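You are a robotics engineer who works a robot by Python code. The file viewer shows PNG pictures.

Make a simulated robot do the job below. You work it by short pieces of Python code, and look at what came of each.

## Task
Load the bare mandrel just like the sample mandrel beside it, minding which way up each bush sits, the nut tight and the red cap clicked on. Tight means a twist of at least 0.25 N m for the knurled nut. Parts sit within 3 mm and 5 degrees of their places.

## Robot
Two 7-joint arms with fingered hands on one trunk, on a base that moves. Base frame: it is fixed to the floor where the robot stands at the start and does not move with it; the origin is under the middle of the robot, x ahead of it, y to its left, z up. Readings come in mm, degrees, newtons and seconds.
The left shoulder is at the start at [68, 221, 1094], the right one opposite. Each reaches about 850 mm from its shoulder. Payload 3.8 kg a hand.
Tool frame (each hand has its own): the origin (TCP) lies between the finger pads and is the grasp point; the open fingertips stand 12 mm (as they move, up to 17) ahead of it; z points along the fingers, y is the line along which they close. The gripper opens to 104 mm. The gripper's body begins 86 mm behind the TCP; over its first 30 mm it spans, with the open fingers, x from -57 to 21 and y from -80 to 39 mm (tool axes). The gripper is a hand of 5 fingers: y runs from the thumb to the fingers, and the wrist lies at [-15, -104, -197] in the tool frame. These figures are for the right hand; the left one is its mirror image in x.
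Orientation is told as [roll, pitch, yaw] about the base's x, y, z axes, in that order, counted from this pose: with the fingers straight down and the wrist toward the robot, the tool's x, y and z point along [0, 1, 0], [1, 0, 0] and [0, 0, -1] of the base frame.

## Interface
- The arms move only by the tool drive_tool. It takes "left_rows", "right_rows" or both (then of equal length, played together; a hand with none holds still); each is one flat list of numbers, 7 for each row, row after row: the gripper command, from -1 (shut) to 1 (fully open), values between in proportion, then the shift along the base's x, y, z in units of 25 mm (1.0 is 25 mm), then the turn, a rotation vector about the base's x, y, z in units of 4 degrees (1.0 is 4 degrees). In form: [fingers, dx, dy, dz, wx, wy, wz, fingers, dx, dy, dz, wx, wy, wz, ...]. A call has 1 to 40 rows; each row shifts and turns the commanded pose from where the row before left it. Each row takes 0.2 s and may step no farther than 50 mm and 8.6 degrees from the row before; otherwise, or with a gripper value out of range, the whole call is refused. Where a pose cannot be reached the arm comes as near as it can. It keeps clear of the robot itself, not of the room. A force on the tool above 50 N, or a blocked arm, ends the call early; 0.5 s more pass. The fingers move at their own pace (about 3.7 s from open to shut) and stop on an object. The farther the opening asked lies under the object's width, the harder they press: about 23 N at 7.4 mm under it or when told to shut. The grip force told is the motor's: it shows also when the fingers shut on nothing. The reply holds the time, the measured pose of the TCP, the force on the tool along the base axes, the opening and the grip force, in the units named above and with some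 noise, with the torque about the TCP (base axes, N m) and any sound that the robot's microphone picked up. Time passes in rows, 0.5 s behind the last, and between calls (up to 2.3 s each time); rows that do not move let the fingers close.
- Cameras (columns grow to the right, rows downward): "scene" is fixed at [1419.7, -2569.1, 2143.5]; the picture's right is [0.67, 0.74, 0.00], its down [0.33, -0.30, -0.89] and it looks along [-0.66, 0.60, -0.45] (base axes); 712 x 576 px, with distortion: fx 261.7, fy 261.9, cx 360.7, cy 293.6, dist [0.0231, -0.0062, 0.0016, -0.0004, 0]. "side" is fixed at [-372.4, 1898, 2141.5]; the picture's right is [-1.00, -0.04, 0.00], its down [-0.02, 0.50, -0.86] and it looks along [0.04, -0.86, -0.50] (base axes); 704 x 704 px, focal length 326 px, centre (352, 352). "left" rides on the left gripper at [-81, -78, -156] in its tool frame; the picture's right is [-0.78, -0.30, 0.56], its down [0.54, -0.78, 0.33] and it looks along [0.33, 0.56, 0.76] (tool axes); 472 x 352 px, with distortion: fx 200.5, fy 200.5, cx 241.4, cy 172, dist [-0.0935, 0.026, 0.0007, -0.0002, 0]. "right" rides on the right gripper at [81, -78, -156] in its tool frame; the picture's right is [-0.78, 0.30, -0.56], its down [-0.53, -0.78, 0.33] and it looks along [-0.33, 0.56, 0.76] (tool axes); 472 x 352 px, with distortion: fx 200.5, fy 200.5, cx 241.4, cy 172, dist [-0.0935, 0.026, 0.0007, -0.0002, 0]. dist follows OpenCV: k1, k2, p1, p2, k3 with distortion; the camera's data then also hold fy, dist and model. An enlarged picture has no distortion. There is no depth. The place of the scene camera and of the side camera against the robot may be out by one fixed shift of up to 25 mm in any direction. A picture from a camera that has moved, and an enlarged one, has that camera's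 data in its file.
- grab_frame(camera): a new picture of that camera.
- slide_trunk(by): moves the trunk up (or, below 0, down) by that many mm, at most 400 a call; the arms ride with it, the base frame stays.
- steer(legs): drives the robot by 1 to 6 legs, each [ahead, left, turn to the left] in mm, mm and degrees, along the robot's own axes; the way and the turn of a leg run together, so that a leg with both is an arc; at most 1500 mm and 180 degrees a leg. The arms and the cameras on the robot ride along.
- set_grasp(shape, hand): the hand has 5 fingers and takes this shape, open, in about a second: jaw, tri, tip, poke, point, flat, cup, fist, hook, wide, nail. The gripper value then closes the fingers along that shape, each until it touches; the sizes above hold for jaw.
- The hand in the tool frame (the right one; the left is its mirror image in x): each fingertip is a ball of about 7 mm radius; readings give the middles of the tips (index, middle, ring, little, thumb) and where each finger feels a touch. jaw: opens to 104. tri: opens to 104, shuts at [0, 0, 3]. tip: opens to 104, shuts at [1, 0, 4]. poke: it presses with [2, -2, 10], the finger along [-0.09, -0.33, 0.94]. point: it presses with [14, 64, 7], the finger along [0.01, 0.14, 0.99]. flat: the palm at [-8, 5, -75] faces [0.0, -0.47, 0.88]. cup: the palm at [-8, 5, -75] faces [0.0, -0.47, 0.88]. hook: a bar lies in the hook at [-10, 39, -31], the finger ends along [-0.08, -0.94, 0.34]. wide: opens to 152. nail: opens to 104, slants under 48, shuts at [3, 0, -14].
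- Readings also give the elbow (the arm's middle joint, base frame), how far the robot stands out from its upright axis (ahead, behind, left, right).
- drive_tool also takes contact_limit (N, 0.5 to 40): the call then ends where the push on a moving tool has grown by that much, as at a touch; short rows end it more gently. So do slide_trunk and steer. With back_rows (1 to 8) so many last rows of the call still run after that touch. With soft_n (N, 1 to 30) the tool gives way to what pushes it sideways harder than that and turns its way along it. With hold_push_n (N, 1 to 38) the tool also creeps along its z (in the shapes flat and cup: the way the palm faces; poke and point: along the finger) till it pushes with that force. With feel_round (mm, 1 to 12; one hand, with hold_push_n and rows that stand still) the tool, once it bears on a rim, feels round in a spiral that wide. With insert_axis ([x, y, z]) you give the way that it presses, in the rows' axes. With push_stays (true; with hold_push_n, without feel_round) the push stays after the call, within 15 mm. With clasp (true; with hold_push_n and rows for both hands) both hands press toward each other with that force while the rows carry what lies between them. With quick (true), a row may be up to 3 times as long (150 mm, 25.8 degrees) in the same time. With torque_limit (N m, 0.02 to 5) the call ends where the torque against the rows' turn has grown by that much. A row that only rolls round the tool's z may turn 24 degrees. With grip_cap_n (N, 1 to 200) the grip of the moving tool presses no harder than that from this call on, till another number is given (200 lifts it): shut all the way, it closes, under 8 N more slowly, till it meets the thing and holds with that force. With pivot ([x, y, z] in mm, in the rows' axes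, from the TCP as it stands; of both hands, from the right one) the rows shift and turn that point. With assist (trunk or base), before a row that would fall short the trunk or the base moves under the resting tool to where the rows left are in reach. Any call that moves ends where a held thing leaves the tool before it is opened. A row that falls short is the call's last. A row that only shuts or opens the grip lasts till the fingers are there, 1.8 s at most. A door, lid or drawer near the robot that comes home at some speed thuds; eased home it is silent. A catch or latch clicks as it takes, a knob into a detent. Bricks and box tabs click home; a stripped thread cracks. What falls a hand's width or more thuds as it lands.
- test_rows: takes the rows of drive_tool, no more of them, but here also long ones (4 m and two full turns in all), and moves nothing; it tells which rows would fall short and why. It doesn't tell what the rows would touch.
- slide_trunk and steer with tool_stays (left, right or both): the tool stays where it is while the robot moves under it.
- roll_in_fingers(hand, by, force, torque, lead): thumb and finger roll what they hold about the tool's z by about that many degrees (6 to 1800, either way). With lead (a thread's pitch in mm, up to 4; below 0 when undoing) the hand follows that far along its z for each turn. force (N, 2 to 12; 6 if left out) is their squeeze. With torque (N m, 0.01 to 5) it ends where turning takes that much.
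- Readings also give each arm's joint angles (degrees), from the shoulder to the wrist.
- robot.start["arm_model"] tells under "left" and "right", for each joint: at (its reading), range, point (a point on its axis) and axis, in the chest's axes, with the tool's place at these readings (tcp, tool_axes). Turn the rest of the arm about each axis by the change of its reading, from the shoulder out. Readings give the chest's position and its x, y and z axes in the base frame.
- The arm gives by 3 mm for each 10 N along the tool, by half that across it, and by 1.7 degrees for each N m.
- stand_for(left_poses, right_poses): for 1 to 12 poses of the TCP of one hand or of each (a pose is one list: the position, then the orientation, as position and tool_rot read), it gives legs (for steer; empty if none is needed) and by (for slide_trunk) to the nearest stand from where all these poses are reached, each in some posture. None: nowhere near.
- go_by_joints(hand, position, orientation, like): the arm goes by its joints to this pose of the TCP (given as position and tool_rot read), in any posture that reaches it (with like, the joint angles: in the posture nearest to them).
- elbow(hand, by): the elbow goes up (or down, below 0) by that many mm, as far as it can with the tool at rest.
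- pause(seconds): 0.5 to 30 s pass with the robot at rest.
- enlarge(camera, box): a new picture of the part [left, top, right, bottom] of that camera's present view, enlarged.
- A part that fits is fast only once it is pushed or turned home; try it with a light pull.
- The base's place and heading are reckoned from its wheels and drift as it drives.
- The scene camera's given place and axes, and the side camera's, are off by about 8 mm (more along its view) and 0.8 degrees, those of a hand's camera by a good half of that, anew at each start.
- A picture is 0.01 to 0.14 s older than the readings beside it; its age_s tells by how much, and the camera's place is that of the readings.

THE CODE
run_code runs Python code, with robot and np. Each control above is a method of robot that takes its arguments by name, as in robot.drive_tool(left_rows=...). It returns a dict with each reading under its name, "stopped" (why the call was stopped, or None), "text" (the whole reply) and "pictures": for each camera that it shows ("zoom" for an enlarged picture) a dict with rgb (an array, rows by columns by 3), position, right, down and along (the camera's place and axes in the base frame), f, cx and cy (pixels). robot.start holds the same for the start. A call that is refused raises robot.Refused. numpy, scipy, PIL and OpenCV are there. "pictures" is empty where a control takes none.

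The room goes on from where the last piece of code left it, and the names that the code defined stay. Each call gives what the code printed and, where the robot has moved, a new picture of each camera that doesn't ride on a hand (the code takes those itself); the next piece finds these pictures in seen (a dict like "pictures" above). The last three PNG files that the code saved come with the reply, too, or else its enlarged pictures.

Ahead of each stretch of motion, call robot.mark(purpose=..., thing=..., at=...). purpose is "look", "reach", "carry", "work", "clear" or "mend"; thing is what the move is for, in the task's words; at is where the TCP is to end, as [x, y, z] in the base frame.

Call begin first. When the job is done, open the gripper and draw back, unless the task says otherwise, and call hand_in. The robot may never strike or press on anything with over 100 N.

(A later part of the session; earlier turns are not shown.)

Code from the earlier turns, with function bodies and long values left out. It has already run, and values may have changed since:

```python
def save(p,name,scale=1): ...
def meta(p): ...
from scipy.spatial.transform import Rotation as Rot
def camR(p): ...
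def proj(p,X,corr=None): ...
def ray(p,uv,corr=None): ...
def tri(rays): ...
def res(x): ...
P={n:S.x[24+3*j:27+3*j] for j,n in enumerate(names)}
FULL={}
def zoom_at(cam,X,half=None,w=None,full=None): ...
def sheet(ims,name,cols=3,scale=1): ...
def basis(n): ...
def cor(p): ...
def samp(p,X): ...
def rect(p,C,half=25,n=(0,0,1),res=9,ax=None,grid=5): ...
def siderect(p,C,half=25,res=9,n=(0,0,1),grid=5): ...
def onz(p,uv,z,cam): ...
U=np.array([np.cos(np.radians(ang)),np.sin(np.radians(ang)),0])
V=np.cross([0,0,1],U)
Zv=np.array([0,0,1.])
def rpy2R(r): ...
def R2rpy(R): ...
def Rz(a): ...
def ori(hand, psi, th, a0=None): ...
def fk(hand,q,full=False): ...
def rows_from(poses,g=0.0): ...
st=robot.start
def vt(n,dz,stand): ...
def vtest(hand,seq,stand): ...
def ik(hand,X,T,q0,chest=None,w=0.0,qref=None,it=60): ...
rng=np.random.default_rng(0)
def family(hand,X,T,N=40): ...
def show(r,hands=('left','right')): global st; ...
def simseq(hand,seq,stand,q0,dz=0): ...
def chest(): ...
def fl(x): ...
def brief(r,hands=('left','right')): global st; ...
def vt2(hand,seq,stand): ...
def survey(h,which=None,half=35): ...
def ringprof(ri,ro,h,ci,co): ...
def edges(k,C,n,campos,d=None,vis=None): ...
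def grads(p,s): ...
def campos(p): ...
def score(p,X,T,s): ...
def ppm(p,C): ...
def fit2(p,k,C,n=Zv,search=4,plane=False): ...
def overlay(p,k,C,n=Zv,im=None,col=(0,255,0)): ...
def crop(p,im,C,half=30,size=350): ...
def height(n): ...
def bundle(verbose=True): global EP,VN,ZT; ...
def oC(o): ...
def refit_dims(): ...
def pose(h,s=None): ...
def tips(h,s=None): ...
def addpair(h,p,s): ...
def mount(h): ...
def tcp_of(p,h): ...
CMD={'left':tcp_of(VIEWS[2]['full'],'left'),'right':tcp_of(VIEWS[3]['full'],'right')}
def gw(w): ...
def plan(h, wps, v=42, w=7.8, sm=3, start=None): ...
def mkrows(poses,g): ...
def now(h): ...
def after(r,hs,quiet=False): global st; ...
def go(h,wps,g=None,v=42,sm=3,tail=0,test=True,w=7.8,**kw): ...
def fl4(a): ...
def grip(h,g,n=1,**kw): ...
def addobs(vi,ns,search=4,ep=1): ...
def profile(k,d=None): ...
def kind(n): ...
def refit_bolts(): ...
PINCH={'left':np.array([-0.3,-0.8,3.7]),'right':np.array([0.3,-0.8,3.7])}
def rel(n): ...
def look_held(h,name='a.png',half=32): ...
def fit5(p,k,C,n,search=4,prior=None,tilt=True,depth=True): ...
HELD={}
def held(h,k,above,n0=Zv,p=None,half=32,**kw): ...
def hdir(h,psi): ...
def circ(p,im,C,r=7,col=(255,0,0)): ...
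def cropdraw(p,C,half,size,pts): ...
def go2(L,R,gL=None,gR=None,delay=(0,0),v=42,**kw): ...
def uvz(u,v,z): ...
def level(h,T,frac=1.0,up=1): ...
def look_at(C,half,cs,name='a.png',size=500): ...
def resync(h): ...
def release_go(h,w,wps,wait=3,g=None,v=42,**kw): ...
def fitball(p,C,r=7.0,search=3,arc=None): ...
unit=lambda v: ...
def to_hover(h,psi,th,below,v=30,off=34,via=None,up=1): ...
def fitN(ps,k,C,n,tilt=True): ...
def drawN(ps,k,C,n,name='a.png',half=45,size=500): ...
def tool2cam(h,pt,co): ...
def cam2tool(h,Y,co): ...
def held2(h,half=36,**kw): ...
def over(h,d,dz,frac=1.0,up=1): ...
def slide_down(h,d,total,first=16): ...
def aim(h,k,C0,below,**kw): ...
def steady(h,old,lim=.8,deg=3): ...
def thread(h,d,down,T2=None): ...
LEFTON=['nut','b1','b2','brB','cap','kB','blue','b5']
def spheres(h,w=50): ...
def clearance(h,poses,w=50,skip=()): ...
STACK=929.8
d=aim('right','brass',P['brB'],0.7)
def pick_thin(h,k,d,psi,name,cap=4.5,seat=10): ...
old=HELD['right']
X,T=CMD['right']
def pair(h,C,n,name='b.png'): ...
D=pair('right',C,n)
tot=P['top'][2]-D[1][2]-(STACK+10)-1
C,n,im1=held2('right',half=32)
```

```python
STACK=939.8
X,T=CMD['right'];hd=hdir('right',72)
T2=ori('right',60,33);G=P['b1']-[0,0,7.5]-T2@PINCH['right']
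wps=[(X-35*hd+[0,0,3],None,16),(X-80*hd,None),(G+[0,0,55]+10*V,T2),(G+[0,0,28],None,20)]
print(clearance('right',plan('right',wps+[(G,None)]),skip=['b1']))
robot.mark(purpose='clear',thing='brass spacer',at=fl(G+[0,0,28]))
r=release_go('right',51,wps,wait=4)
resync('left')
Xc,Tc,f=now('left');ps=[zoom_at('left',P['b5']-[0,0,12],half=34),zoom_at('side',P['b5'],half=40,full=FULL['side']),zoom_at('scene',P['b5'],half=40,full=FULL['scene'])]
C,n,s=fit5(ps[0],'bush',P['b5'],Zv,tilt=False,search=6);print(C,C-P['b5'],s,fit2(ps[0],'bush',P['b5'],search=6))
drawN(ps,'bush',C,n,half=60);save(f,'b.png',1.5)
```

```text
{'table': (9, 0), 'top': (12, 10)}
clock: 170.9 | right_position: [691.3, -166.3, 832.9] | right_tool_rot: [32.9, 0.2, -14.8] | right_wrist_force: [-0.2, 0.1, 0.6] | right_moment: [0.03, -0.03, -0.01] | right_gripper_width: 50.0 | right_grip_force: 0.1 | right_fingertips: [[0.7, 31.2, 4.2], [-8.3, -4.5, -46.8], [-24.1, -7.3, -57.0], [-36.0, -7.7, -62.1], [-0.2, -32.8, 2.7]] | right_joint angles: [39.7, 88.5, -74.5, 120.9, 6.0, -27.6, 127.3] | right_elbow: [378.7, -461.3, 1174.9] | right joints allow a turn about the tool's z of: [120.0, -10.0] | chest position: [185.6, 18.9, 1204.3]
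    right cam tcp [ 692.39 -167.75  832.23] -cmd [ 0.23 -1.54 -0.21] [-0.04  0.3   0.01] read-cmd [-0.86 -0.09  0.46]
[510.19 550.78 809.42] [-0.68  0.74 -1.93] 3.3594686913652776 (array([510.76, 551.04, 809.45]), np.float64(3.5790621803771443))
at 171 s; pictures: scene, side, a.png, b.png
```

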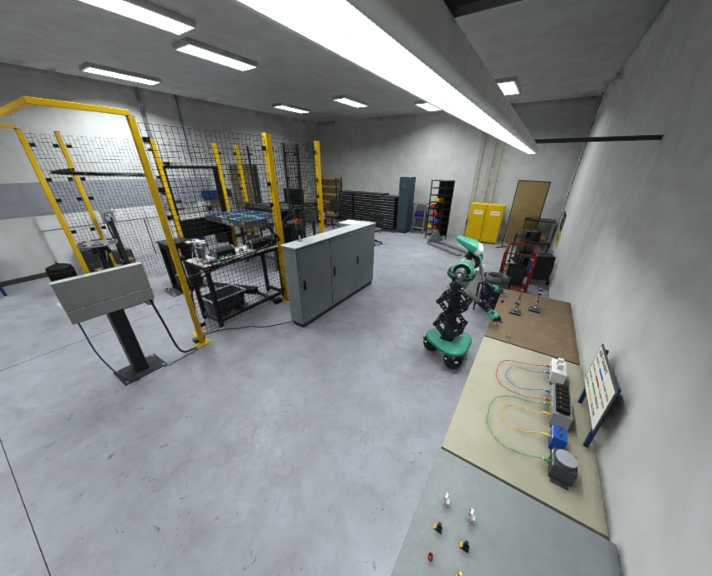

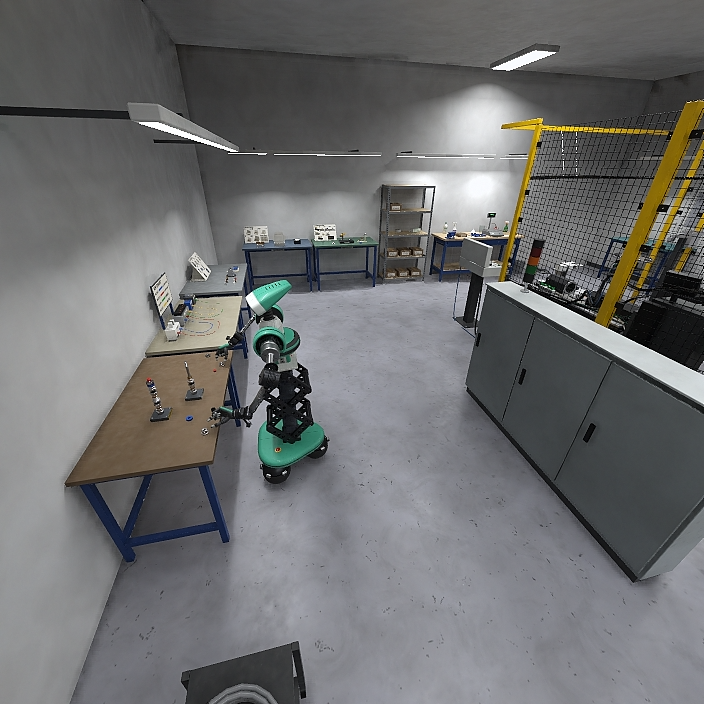

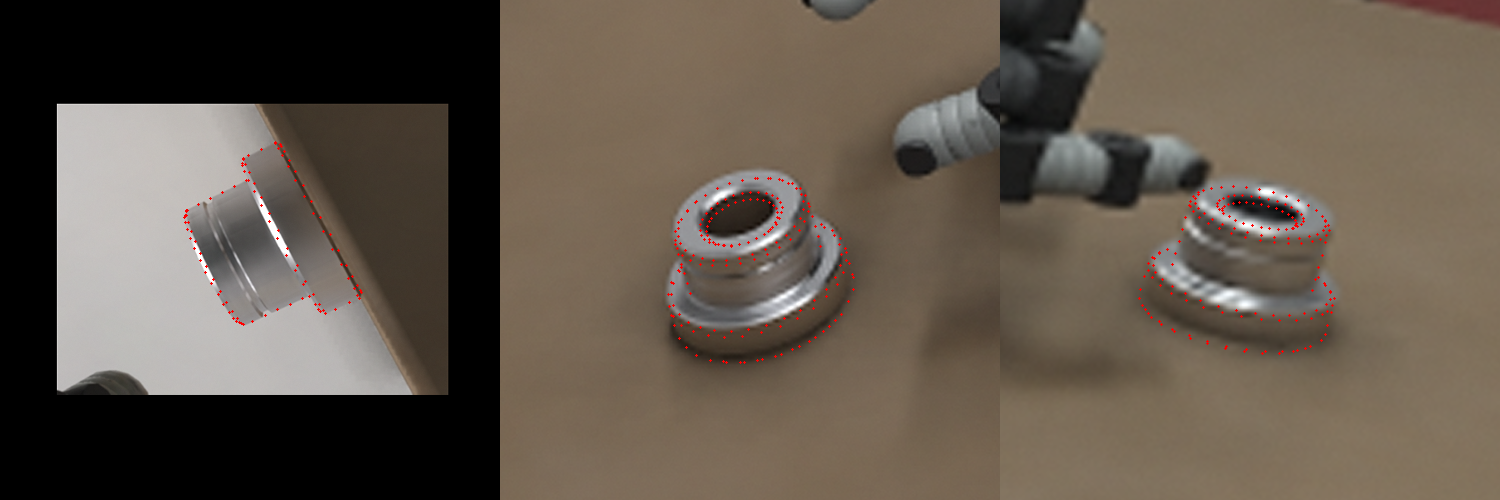

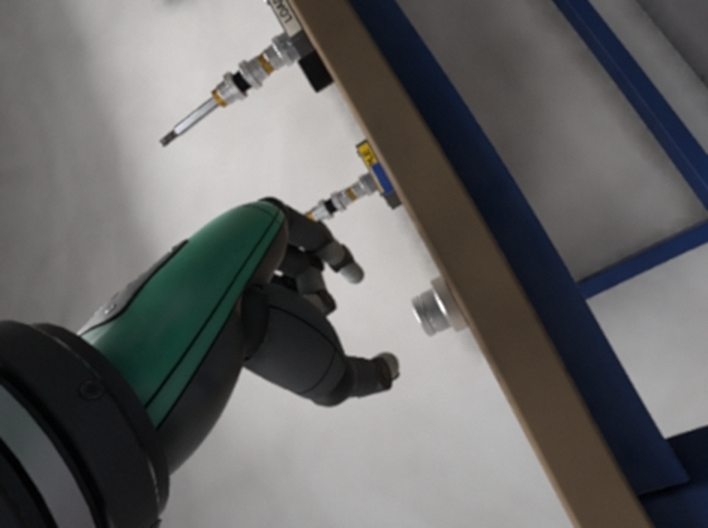

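```python
X,T=CMD['left'];d=np.array([510.5,550.9,809.4])-[0,0,9.6]-(Xc+Tc@PINCH['left']);print(d)
wps=[(X+d,None)];LEFTON.remove('b5')
print(clearance('left',plan('left',wps)))
robot.mark(purpose='reach',thing='fourth bush',at=fl(X+d))
r=go('left',wps,v=5,sm=1,contact_limit=3)
Xc,Tc,f=now('left');ims=[];B=[]
for t,rr in (([0,31,2],6.8),([0,-34.5,1],7.4)):
    pp=[zoom_at('side',Xc+Tc@t,half=30,full=FULL['side']),zoom_at('scene',Xc+Tc@t,half=30,full=FULL['scene'])]
    o=[fitball(p,Xc+Tc@t,rr,search=4,arc=Tc@[0,-np.sign(t[1])*.6,.8]) for p in pp]
    b=tri([(campos(p),unit(c-campos(p))) for p,(c,s) in zip(pp,o)]);print('rel bush',(b-P['b5'])@np.c_[-hdir('left',155),Tc[:,1],Zv],[s for c,s in o])
ps=look_at(P['b5']-[0,0,10],55,['left','side','scene'])
```

```text
[ 28.29  26.08 -33.14]
{'table': (5, 6)}
clock: 173.4 | left_position: [509.4, 548.1, 797.6] | left_tool_rot: [80.1, -0.1, -49.7] | left_wrist_force: [-0.1, -0.2, -0.5] | left_moment: [0.01, -0.05, -0.01] | left_gripper_width: 49.7 | left_grip_force: 0.0 | left_fingertips: [[-0.2, 31.8, 3.6], [8.8, -3.4, -47.4], [24.0, -6.9, -54.7], [35.8, -7.9, -62.3], [0.2, -32.6, 2.9]] | left_joint angles: [-11.6, 75.4, -38.0, 96.4, -102.8, -43.2, 84.6] | left_elbow: [96.2, 511.7, 1109.0] | left joints allow a turn about the tool's z of: [30.0, -130.0] | chest position: [185.7, 19.0, 1204.3]
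    left cam tcp [511.15 547.12 799.79] -cmd [ 0.53 -1.44 -0.31] [-0.1  -0.02 -0.1 ] read-cmd [-1.21 -0.46 -2.5 ]
rel bush [ 0.93 33.52 -8.42] [np.float64(2.7535476793685656), np.float64(3.4382276851069444)]
rel bush [ -1.21 -32.95  -8.03] [np.float64(1.997740758086122), np.float64(2.0685356895985842)]
at 173 s; pictures: scene, side, a.png
```

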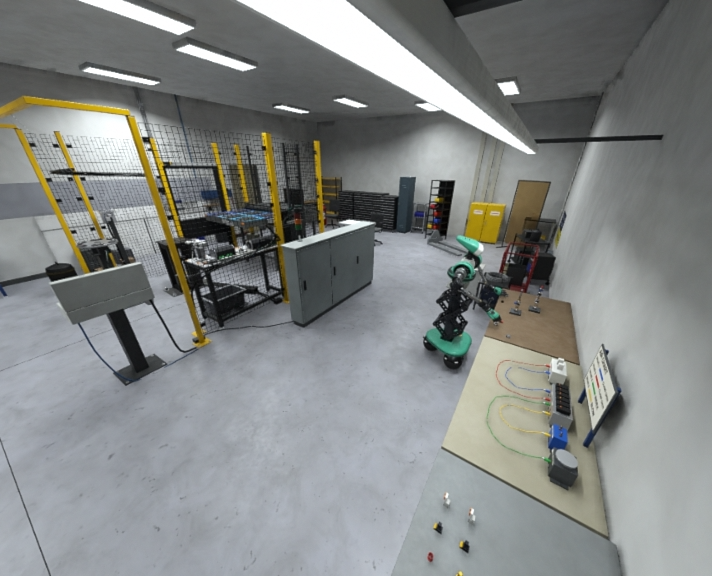

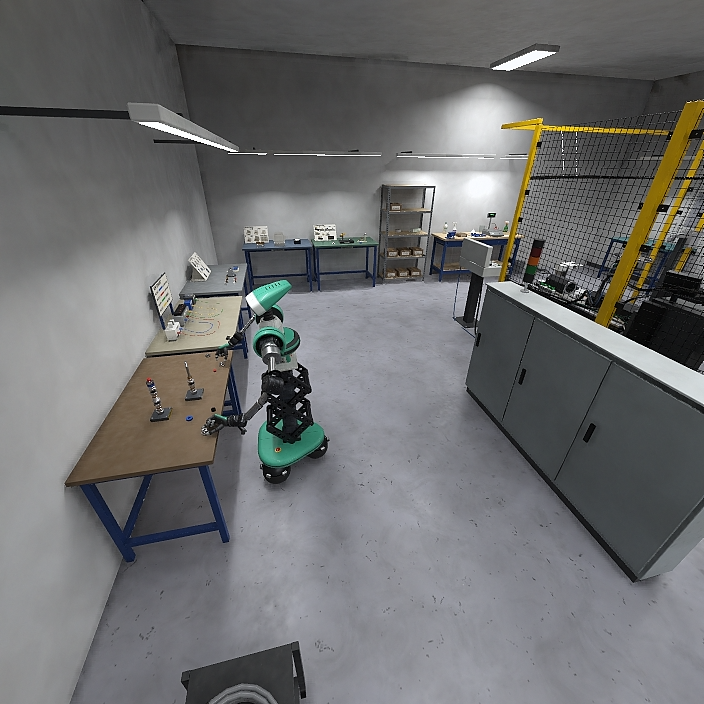

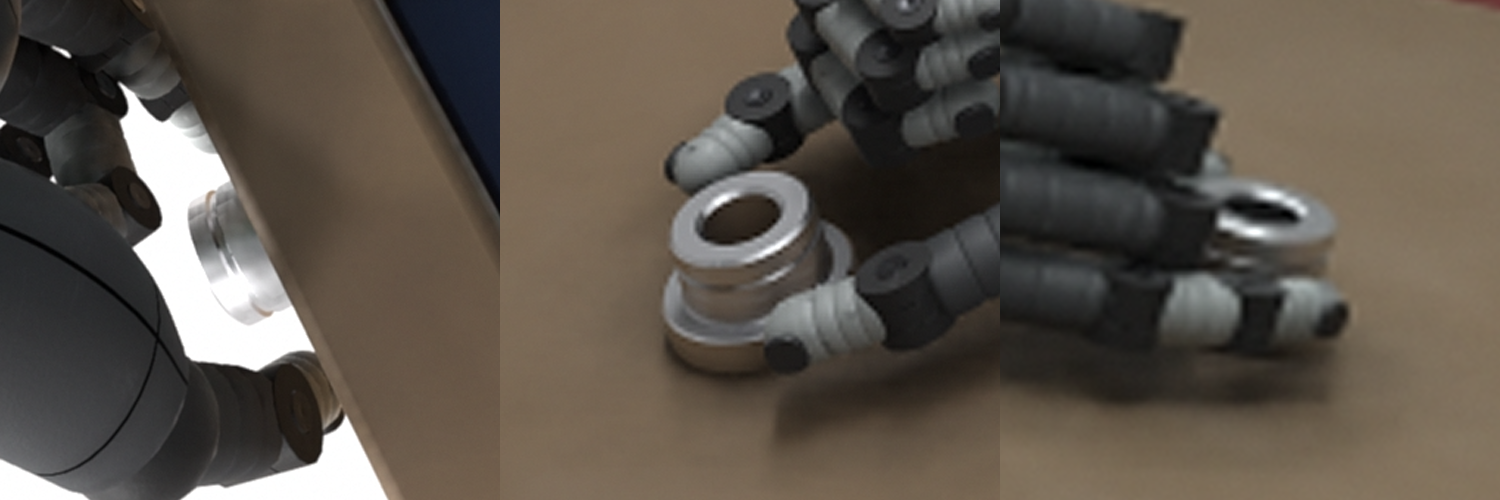

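```python
r=grip('left',-1,grip_cap_n=5.5)
X,T=CMD['left']
robot.mark(purpose='carry',thing='fourth bush, flange up',at=fl(np.r_[P['top'][:2],STACK+9]))
r=go('left',[(X+[0,0,10],None)],v=4,sm=1.5)
Xc,Tc,f=now('left');C0=P['b5']+[0,0,9]
ps=[zoom_at('left',C0-[0,0,12],half=34),zoom_at('side',C0,half=40,full=FULL['side']),zoom_at('scene',C0,half=40,full=FULL['scene'])]
for p in ps[:2]:
    C,n,s=fit5(p,'bush',C0,Zv,depth=False);print(C-P['b5'],np.degrees(n[:2]),s)
C,n,s=fitN(ps[:2],'bush',C0,Zv);print(C,np.degrees(n[:2]),(C-Xc)@Tc);HELD['left']=('bush',(C-Xc)@Tc,n@Tc)
drawN(ps,'bush',C,n,half=45)
```

```text
clock: 175.1 | left_position: [509.2, 548.1, 797.7] | left_tool_rot: [80.1, -0.1, -49.7] | left_wrist_force: [1.4, -0.2, 0.3] | left_mean force: [-0.02, 0.0, 0.0] | left_moment: [0.0, 0.0, 0.0] | left_gripper_width: 24.5 | left_grip_force: 5.2 | left_fingertips: [[-0.1, 18.1, 4.0], [7.9, -3.0, -50.7], [23.7, -6.8, -58.6], [36.3, -8.2, -65.9], [0.0, -22.4, 2.6]] | left_touch: [[0.0, 13.1, 3.0], -, -, -, [0.2, -15.8, 4.6]] | left_joint angles: [-11.7, 75.5, -38.0, 96.4, -102.7, -43.2, 84.6] | left_elbow: [96.2, 511.7, 1109.0] | left joints allow a turn about the tool's z of: [30.0, -130.0] | chest position: [185.6, 19.0, 1204.3]
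    left cam tcp [511.06 547.04 799.91] -cmd [ 0.45 -1.51 -0.19] [-0.11 -0.   -0.1 ] read-cmd [-1.41 -0.46 -2.4 ]
clock: 176.3 | left_position: [508.5, 548.4, 808.2] | left_tool_rot: [80.0, -0.1, -49.7] | left_wrist_force: [-0.4, -0.6, -1.1] | left_moment: [-0.01, 0.03, 0.0] | left_gripper_width: 25.0 | left_grip_force: 5.3 | left_fingertips: [[-0.1, 18.1, 4.0], [8.3, -2.2, -57.8], [25.2, -6.3, -64.3], [36.4, -6.4, -69.7], [-0.7, -21.9, 3.0]] | left_touch: [[-0.2, 12.4, 3.0], -, -, -, [-0.8, -15.5, 3.9]] | left_joint angles: [-12.8, 77.7, -37.4, 98.6, -100.5, -43.7, 83.6] | left_elbow: [99.0, 514.2, 1121.4] | left joints allow a turn about the tool's z of: [30.0, -140.0] | chest position: [185.7, 19.1, 1204.3]
    left cam tcp [509.82 547.62 808.81] -cmd [-0.79 -0.94 -1.29] [-0.13  0.09  0.05] read-cmd [-2.11 -0.16 -1.9 ]
[0.24 1.14 7.33] [0.18 1.34] 2.3871112558120546
[-1.7  -0.11  7.97] [0.6  1.24] 3.677384428169578
[509.63 548.96 818.44] [ 0.01 -0.01] [ 9.6  -1.13 -0.97]
at 176 s; pictures: scene, side, a.png
```

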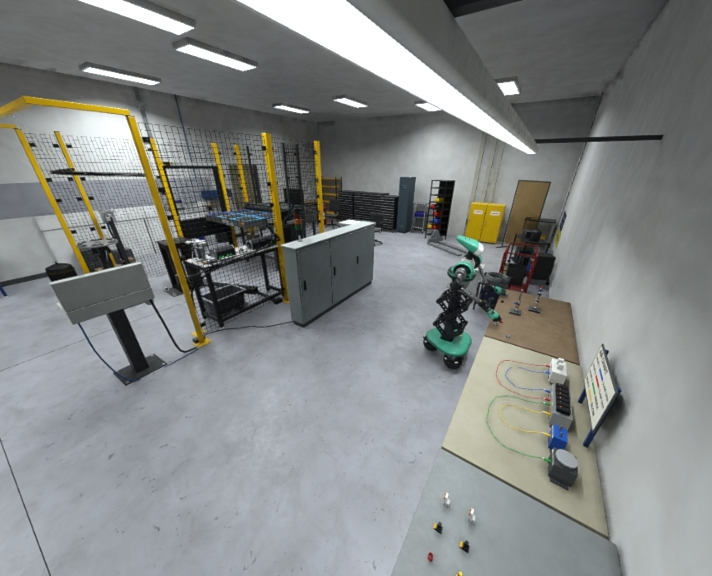

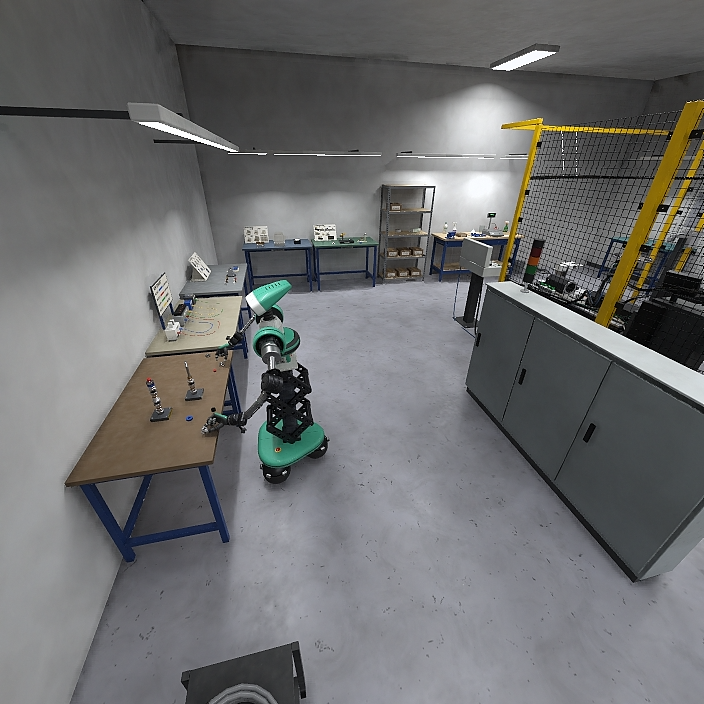

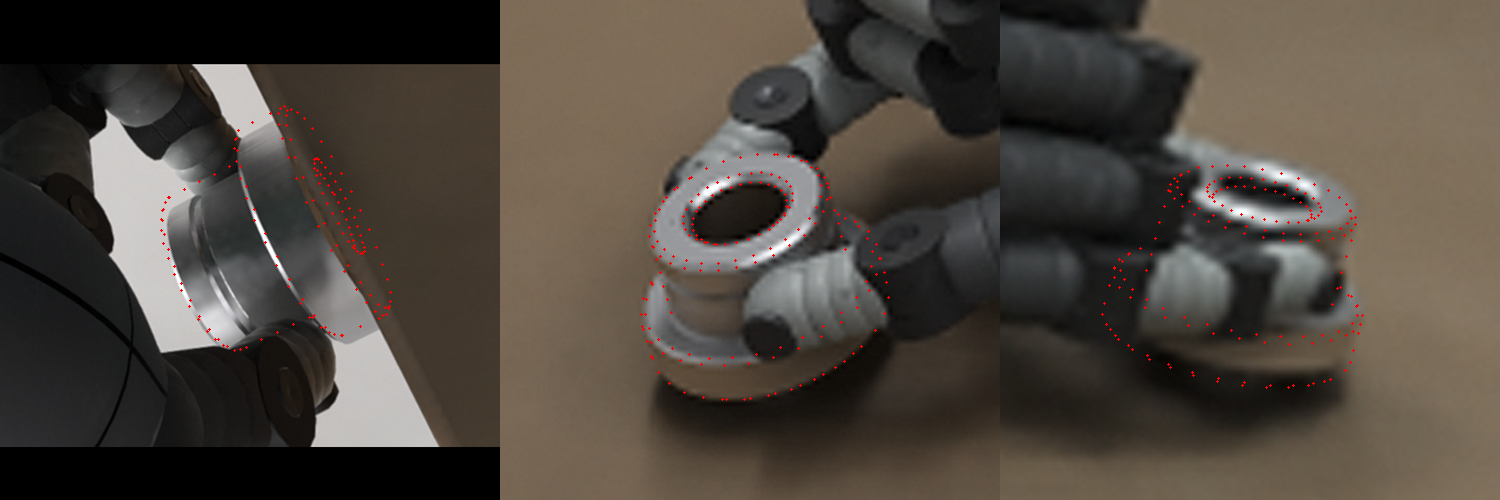

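```python
X,T=CMD['left'];PP=85
HELD['left']=('bush',np.array([8.8,-2.6,0.2]),Zv@T)
ax=hdir('left',12);sgn=1 if (Rot.from_rotvec(ax*np.pi/2).as_matrix()@T)[2,2]<0 else -1
def Tfl(s): return Rz(-36*s)@Rot.from_rotvec(sgn*ax*np.pi*s).as_matrix()@T
print(np.degrees(Rot.from_matrix(Tfl(1)@ori('left',PP,100).T).as_rotvec()))
hd=hdir('left',PP);tgt=P['top']+[0,0,11]-Tfl(1)@HELD['left'][1]-32*hd
wps=[(X+15*U+[0,0,55],None,22),(uvz(690,335,895),Tfl(.25)),(uvz(712,265,915),Tfl(.5)),(uvz(725,200,950),Tfl(.75)),(uvz(742,125,1010),Tfl(1)),(tgt-22*hd-[0,0,10],None,26),(tgt,None,18)]
pl=plan('left',wps,v=30,w=7.4);print(len(pl),clearance('left',pl,w=30))
print(robot.test_rows(left_rows=fl4(mkrows(pl+[(tgt+32*hd,Tfl(1)),(tgt+32*hd-[0,0,126],Tfl(1))],-1)))['text'])
q=np.array(st['left_joint angles'])
np.set_printoptions(precision=0)
for i,(x,t) in enumerate(pl):
    q,e,el,wr=ik('left',x,t,q,chest(),w=0.03,it=16)
    if i%3==0: print(q,round(e,1),el,wr)
np.set_printoptions(precision=2)
```

```text
[ 0.07  0.11 -0.03]
36 {'table': (15, 6), 'top': (26, 1)}
left hand would fall short: row 14, 15, 16, 17, 18, 19, 20, 21, 22, 23, 24, 25, 26, 27, 28, 29, 30, 31, 32, 33, 34, 35, 36, 37 (row 14: joint 7 at its end (1 is at the shoulder); short by 5.0 mm and 3.0 degrees; another posture of the arm reaches the last pose; with assist the robot looks for a place from which the rows are in reach)
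left fingertips at the last pose, as now bent (base frame): [[747.0, 218.0, 948.0], [708.0, 267.0, 929.0], [703.0, 269.0, 912.0], [702.0, 272.0, 899.0], [709.0, 205.0, 949.0]]
[ -12.   78.  -38.   99. -100.  -44.   83.] 0.0 [  96.  515. 1119.] [297. 504. 859.]
[-13.  85. -36. 105. -93. -44.  82.] 0.0 [ 105.  526. 1155.] [307. 507. 895.]
[-11.  91. -35. 108. -95. -41. 102.] 0.0 [ 114.  531. 1184.] [327. 517. 933.]
[  -8.   89.  -32.  105. -109.  -36.  136.] 0.0 [ 114.  530. 1177.] [352. 532. 949.]
[   0.   84.  -34.  101. -128.  -33.  172.] 0.0 [ 115.  528. 1154.] [378. 542. 956.]
[  53.   83.  -86.   97. -129.  -38.  172.] 41.9 [ 145.  532. 1158.] [406. 546. 957.]
[ 107.   71. -147.   93. -113.  -51.  172.] 76.2 [ 209.  534. 1200.] [440. 544. 966.]
[ 113.   66. -147.   95. -105.  -54.  172.] 146.8 [ 230.  529. 1217.] [ 481.  520. 1004.]
[ 114.   62. -147.   96. -101.  -54.  172.] 174.0 [ 249.  524. 1228.] [ 504.  502. 1020.]
[ 118.   59. -147.   97.  -97.  -52.  172.] 198.2 [ 263.  518. 1243.] [ 526.  483. 1047.]
[ 120.   54. -147.   96.  -94.  -49.  172.] 208.7 [ 281.  508. 1257.] [ 547.  464. 1068.]
[ 122.   49. -147.   96.  -91.  -46.  172.] 197.3 [ 301.  495. 1272.] [ 567.  437. 1087.]
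at 176 s; pictures: scene, side
```

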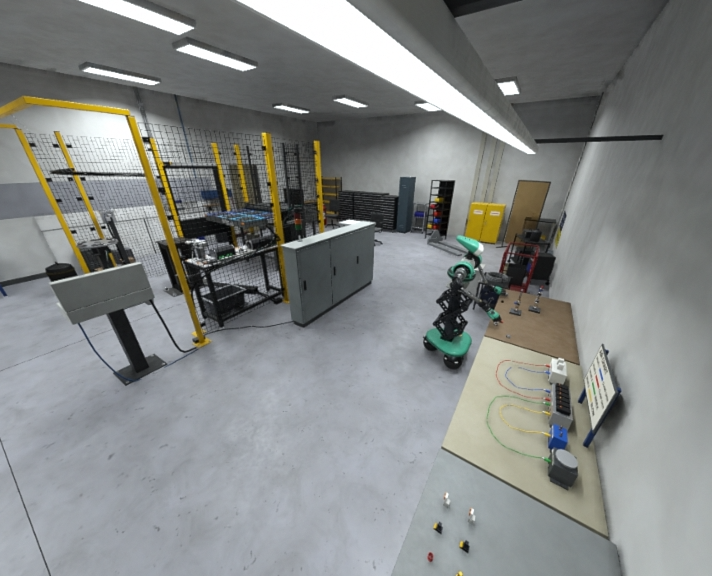

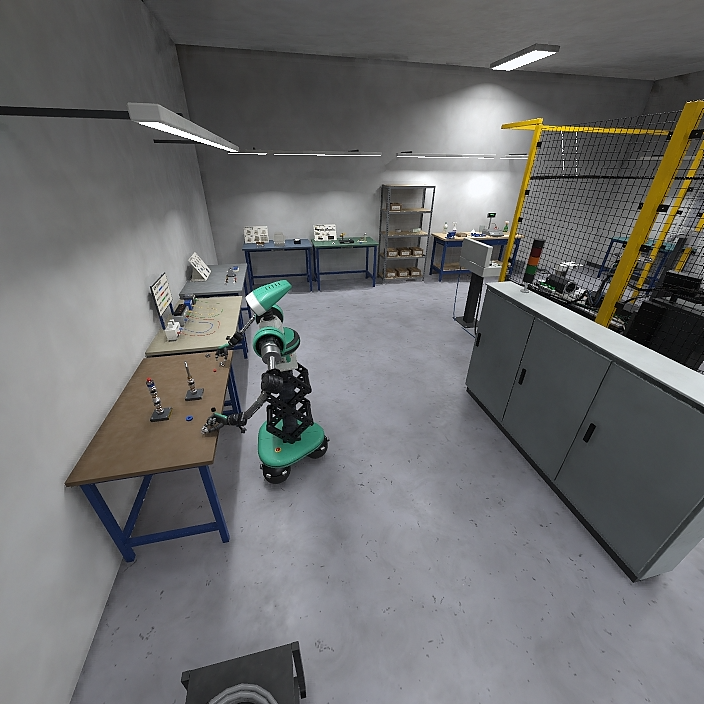

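```python
X,T=CMD['left']
Tf=ori('left',PP,100);tgt=P['top']+[0,0,11]-Tf@HELD['left'][1]-32*hd
w1=[(X+12*U+[0,0,35],ori('left',150,-68),18),(uvz(690,335,868),ori('left',128,-20)),(uvz(712,250,890),ori('left',103,45))]
w2=[(uvz(742,125,1010),Tf),(tgt-22*hd-[0,0,10],None,26),(tgt,None,18)]
pl=plan('left',w1,v=30,w=7.6);pl2=plan('left',w2,v=30,w=7.6,start=pl[-1]);print(len(pl),len(pl2),clearance('left',pl+pl2,w=30))
t=robot.test_rows(left_rows=fl4(mkrows(pl+pl2[1:]+[(tgt+32*hd,Tf),(tgt+32*hd-[0,0,126],Tf)],-1)))['text'];print(t)
assert t.startswith('every') and min(v[0] for v in clearance('left',pl+pl2,w=30).values())>8
r=go('left',w1,v=30,w=7.6,grip_cap_n=6.3)
C,n,im1=held2('left');sheet([im1],'b.png',cols=1)
ps=look_at(C-14*n,50,['left','side','scene'])
```

```text
22 16 {'table': (15, 6), 'top': (26, 1)}
every row is in reach
left fingertips at the last pose, as now bent (base frame): [[747.0, 218.0, 948.0], [708.0, 267.0, 929.0], [703.0, 268.0, 912.0], [702.0, 272.0, 899.0], [709.0, 205.0, 949.0]]
clock: 180.7 | left_position: [619.9, 429.6, 888.4] | left_tool_rot: [-44.9, 0.0, 2.1] | left_wrist_force: [0.5, 0.5, -1.1] | left_moment: [0.02, 0.03, 0.04] | left_gripper_width: 25.1 | left_grip_force: 6.1 | left_fingertips: [[-0.1, 18.1, 4.0], [8.3, -2.2, -57.8], [25.1, -4.6, -66.2], [37.0, -5.9, -71.1], [-0.1, -20.8, 3.1]] | left_touch: [[0.6, 12.8, 2.4], -, -, -, [0.3, -15.7, 3.0]] | left_joint angles: [24.3, 54.1, -19.1, 81.0, 105.7, -58.5, -8.6] | left_elbow: [193.0, 487.9, 1045.3] | left joints allow a turn about the tool's z of: [60.0, -150.0] | chest position: [185.9, 19.1, 1204.3]
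    left cam tcp [621.93 430.22 888.45] -cmd [ 1.19  1.13 -1.55] [ 0.25 -0.09 -0.01] read-cmd [-0.84  0.51 -1.6 ]
held bush in tool [ 9.93 -2.98 -1.66] moved [ 1.13 -0.38 -1.86] turned [0.03 5.73 0.19] axis(base) [-1.68 50.03] score 2.7 C [618.63 438.32 882.63]
at 181 s; pictures: scene, side, b.png, a.png
```

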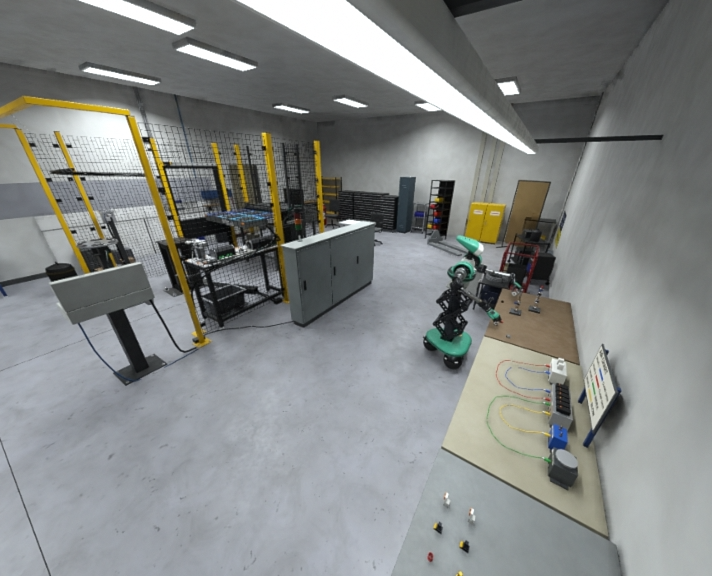

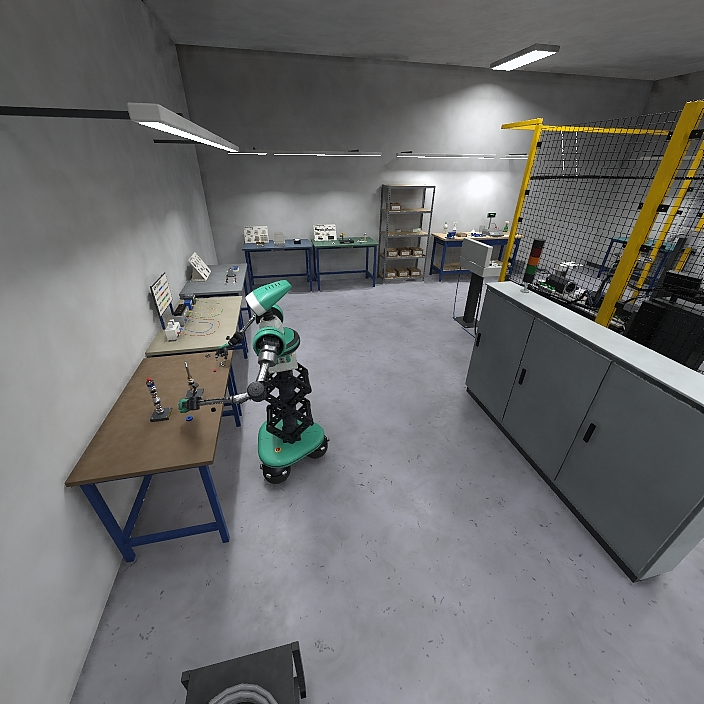

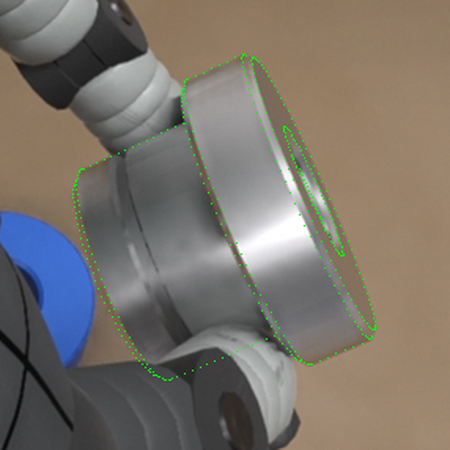

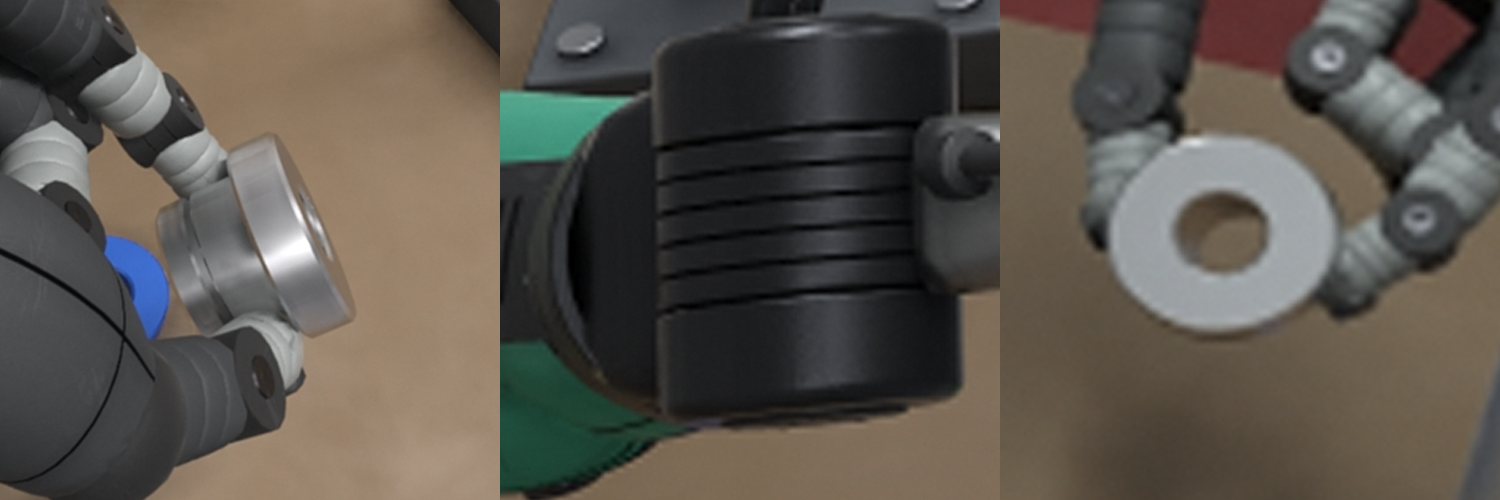

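```python
r=go('left',w2,v=30,w=7.6)
C,n,im1=held2('left');sheet([im1],'a.png',cols=1)
def pair2(h,C,n,c='scene',name='b.png'):
    k=HELD[h][0];X,T,f=now(h);ph=zoom_at(h,P['top']-[0,0,12],half=36,full=f)
    Ct,s=fit2(ph,'top',P['top'],search=4);cp=campos(ph);print('hand cam tip',Ct,round(s,2),Ct-C)
    p=zoom_at(c,(C+Ct)/2,half=50,full=FULL[c]);A,n2,s1=fit5(p,k,C,n,depth=False);A,s1=fit2(p,k,C,n);cq=campos(p)
    A3=tri([(cp,unit(C-cp)),(cq,unit(A-cq))]);B3=tri([(cp,unit(Ct-cp)),(cq,unit(P['top']-cq))]);print(c,'tip-part',B3-A3,round(s1,2),'tilt there',np.degrees(n2[:2]))
    sheet([crop(ph,overlay(ph,k,C,n,overlay(ph,'top',Ct)),Ct-[0,0,12],34,500),cropdraw(p,(C+Ct)/2,50,500,np.r_[proj(p,edges(k,A,n,cq)[0],cor(p)),proj(p,edges('top',P['top'],Zv,cq)[0],cor(p))][::4])],name,cols=2)
    return B3-A3
D=pair2('left',C,n)
```

```text
clock: 183.9 | left_position: [718.4, 245.7, 1075.1] | left_tool_rot: [-100.0, 0.0, 20.3] | left_wrist_force: [-0.5, 0.4, -1.0] | left_moment: [0.02, -0.06, -0.01] | left_gripper_width: 25.1 | left_grip_force: 6.1 | left_fingertips: [[-0.1, 18.1, 4.0], [8.9, -2.3, -59.3], [25.1, -4.6, -66.2], [37.0, -5.9, -71.1], [-0.1, -20.8, 3.1]] | left_touch: [[-0.2, 12.5, 3.0], -, -, -, [0.1, -15.7, 3.5]] | left_joint angles: [23.1, 34.5, -21.5, 99.3, 120.1, -23.5, 19.4] | left_elbow: [230.9, 420.9, 976.0] | left joints allow a turn about the tool's z of: [110.0, -160.0] | chest position: [185.8, 19.0, 1204.3]
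    left cam tcp [ 717.65  244.95 1075.25] -cmd [-0.03 -0.3   0.7 ] [-0.1  -0.    0.02] read-cmd [0.72 0.44 0.55]
held bush in tool [11.89 -1.9   0.69] moved [1.96 1.08 2.35] turned [-0.15 -2.4  -0.59] axis(base) [-1.43  2.81] score 2.6 C [ 716.83  241.7  1063.67]
hand cam tip [ 727.44  212.97 1055.34] 0.9 [ 10.61 -28.73  -8.33]
scene tip-part [ 13.48 -33.23 -10.96] 3.83 tilt there [-0.    0.98]
at 184 s; pictures: scene, side, a.png, b.png
```

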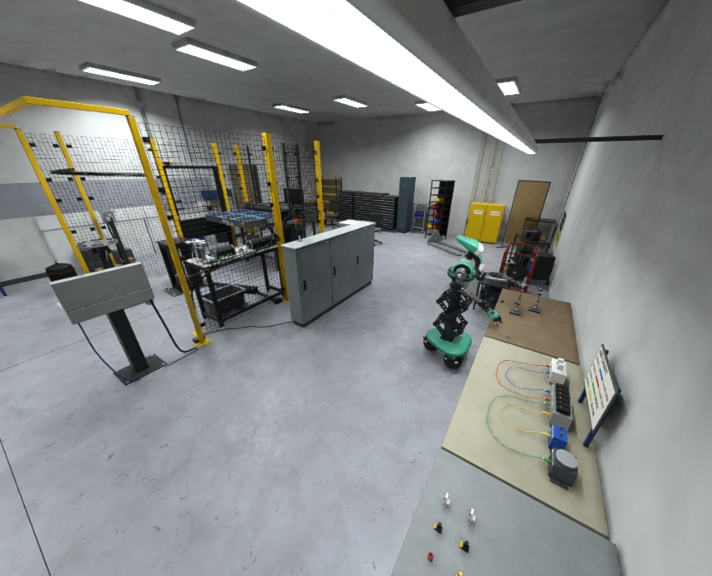

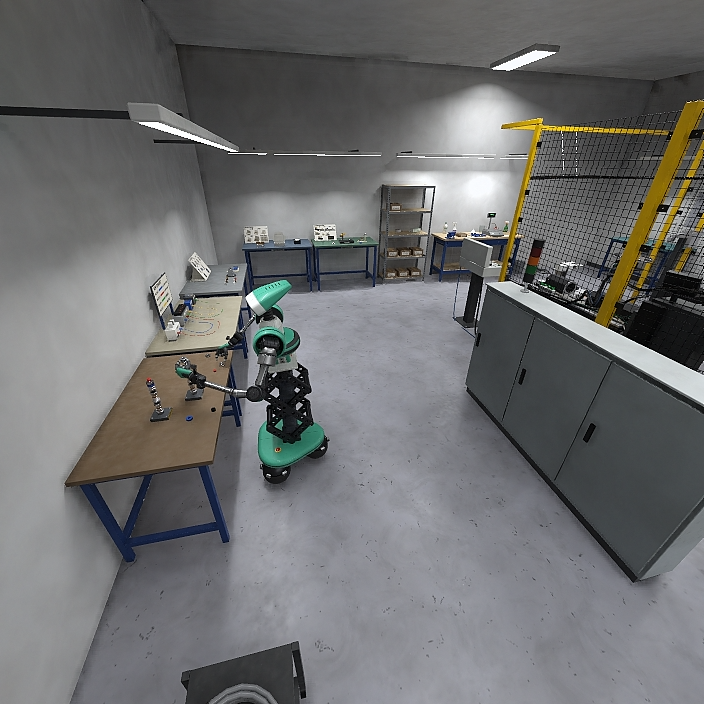

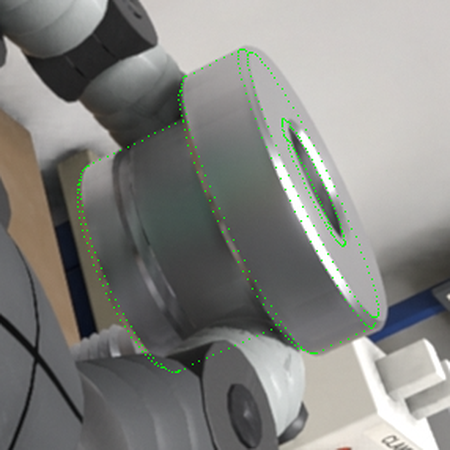

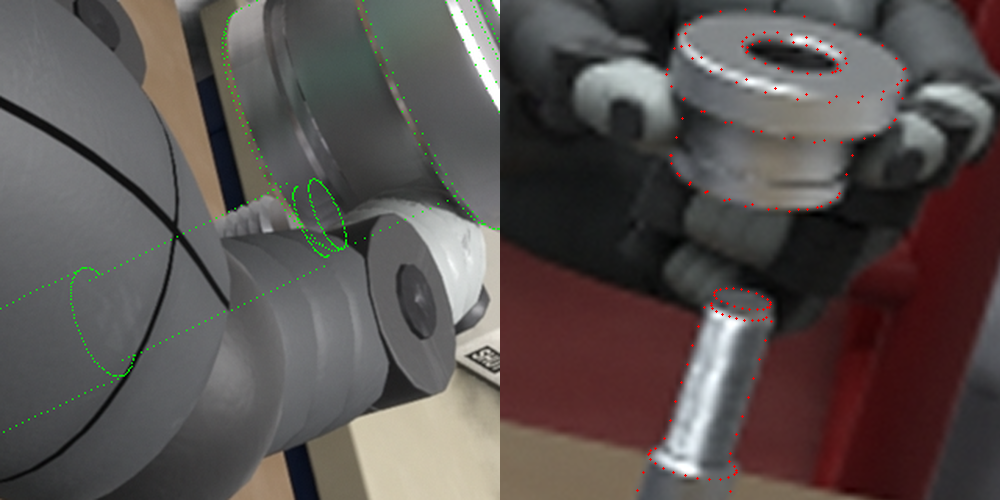

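```python
def multi(h,k,C0,n0,cs,name='a.png'):
    Xc,Tc,f=now(h);m=C0-n0*10;ps=[zoom_at(c,m,half=36 if c==h else 50,full=f if c==h else FULL[c]) for c in cs];res_=[]
    for p in ps:
        cand=[fit5(p,k,C0,unit(n0+np.r_[rng.normal(0,.025,2),0]*(i>0)),depth=p['cam']==h,search=4) for i in range(4)]
        C,n,s=max(cand,key=lambda c:c[2]);res_.append((C,n,s));print(p['cam'],C,np.degrees(n[:2]),round(s,2))
    sheet([cropdraw(p,C-10*n,40,500,proj(p,edges(k,C,n,campos(p))[0],cor(p))[::3]) for p,(C,n,s) in zip(ps,res_)],name,cols=len(ps))
    return ps,res_
Xc,Tc,f=now('left')
ps,rs=multi('left','bush',Xc+Tc@[10.3,-3,-.5],-Zv,['left','side','scene'])
for idx in ([0,1],[0,2],[1,2],[0,1,2]):
    M=tri([(campos(ps[i]),unit(rs[i][0]-18*rs[i][1]-campos(ps[i]))) for i in idx]);print(idx,M,P['top']-M)
```

```text
left [ 714.87  243.49 1065.22] [0.47 1.05] 3.05
side [ 716.02  241.47 1067.64] [0.27 1.12] 3.46
scene [ 715.48  243.66 1067.45] [0.24 0.99] 4.0
[0, 1] [ 719.79  236.69 1081.89] [  7.16 -23.96 -26.97]
[0, 2] [ 714.38  244.57 1084.19] [ 12.57 -31.85 -29.27]
[1, 2] [ 715.69  241.7  1086.02] [ 11.26 -28.97 -31.1 ]
[0, 1, 2] [ 715.38  242.45 1084.94] [ 11.57 -29.73 -30.03]
at 184 s; pictures: a.png
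```

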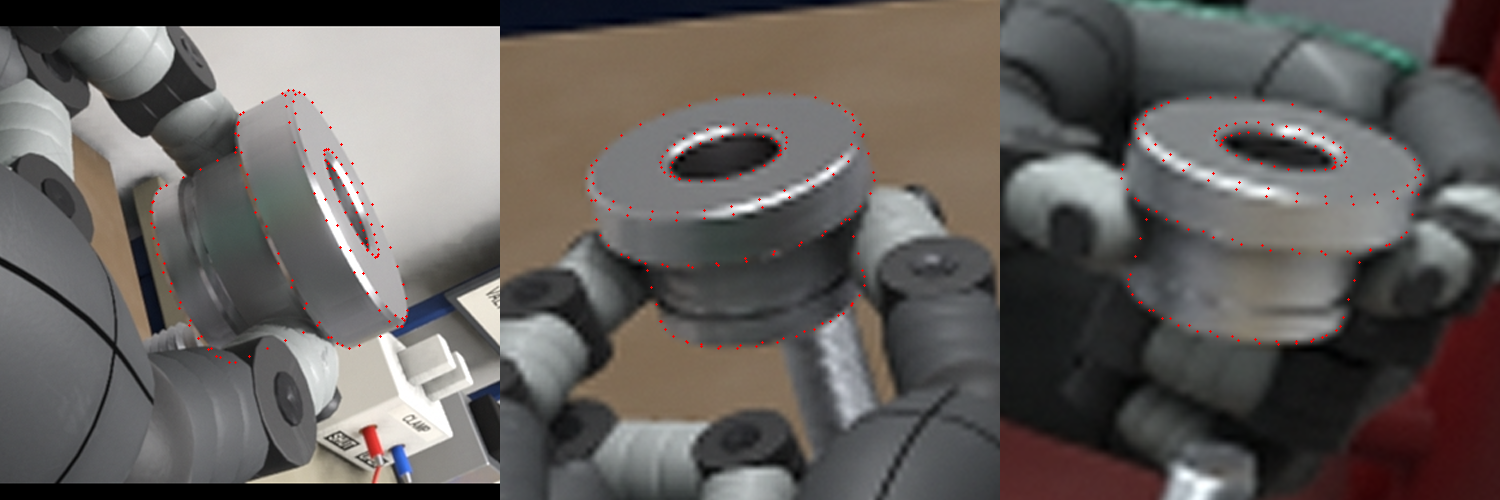

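```python
Xc,Tc,f=now('left');HELD['left']=('bush',(rs[0][0]-Xc)@Tc,unit(rs[0][1]+rs[1][1]+rs[2][1])@Tc)
X2,T2=over('left',np.array([11.15,-29.3]),-9,0.87,-1)
r=go('left',[(X2,T2)],v=14,sm=2)
def locate(h,name='a.png'):
    Xc,Tc,f=now(h);ps,rs=multi(h,HELD[h][0],Xc+Tc@HELD[h][1],Tc@HELD[h][2],[h,'side','scene'],name)
    n=unit(sum(r_[1] for r_ in rs));M=tri([(campos(ps[i]),unit(rs[i][0]-18*rs[i][1]-campos(ps[i]))) for i in (1,2)])+18*n
    print('neck end',M,'tip-part',P['top']-M,'hand cam',P['top']-rs[0][0]);return P['top']-M
D=locate('left')
```

```text
clock: 185.2 | left_position: [728.1, 215.7, 1066.0] | left_tool_rot: [-101.0, 0.8, 20.2] | left_wrist_force: [0.5, 0.0, -0.7] | left_moment: [-0.04, 0.01, -0.02] | left_gripper_width: 25.1 | left_grip_force: 6.1 | left_fingertips: [[-0.1, 18.1, 4.0], [8.9, -2.3, -59.3], [25.1, -4.6, -66.2], [37.0, -5.9, -71.1], [-0.1, -20.8, 3.1]] | left_touch: [[-0.1, 13.2, 2.8], -, -, -, [-0.1, -16.6, 3.2]] | left_joint angles: [24.3, 30.8, -24.8, 98.0, 117.8, -20.8, 19.3] | left_elbow: [240.9, 407.9, 970.2] | left joints allow a turn about the tool's z of: [100.0, -160.0] | chest position: [185.8, 18.9, 1204.3]
    left cam tcp [ 728.3   215.76 1064.28] -cmd [-0.58 -0.36 -1.23] [-0.26  0.08  0.06] read-cmd [-0.78 -0.42  0.49]
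left [ 725.59  213.89 1054.25] [ 0.18 -0.45] 3.14
side [ 726.29  212.16 1058.17] [ 0.34 -0.31] 3.29
scene [ 725.7   215.17 1056.86] [-0.03 -0.51] 4.03
neck end [ 726.46  211.94 1058.07] tip-part [ 0.49  0.79 -3.15] hand cam [ 1.36 -1.16  0.67]
at 185 s; pictures: scene, side, a.png
```

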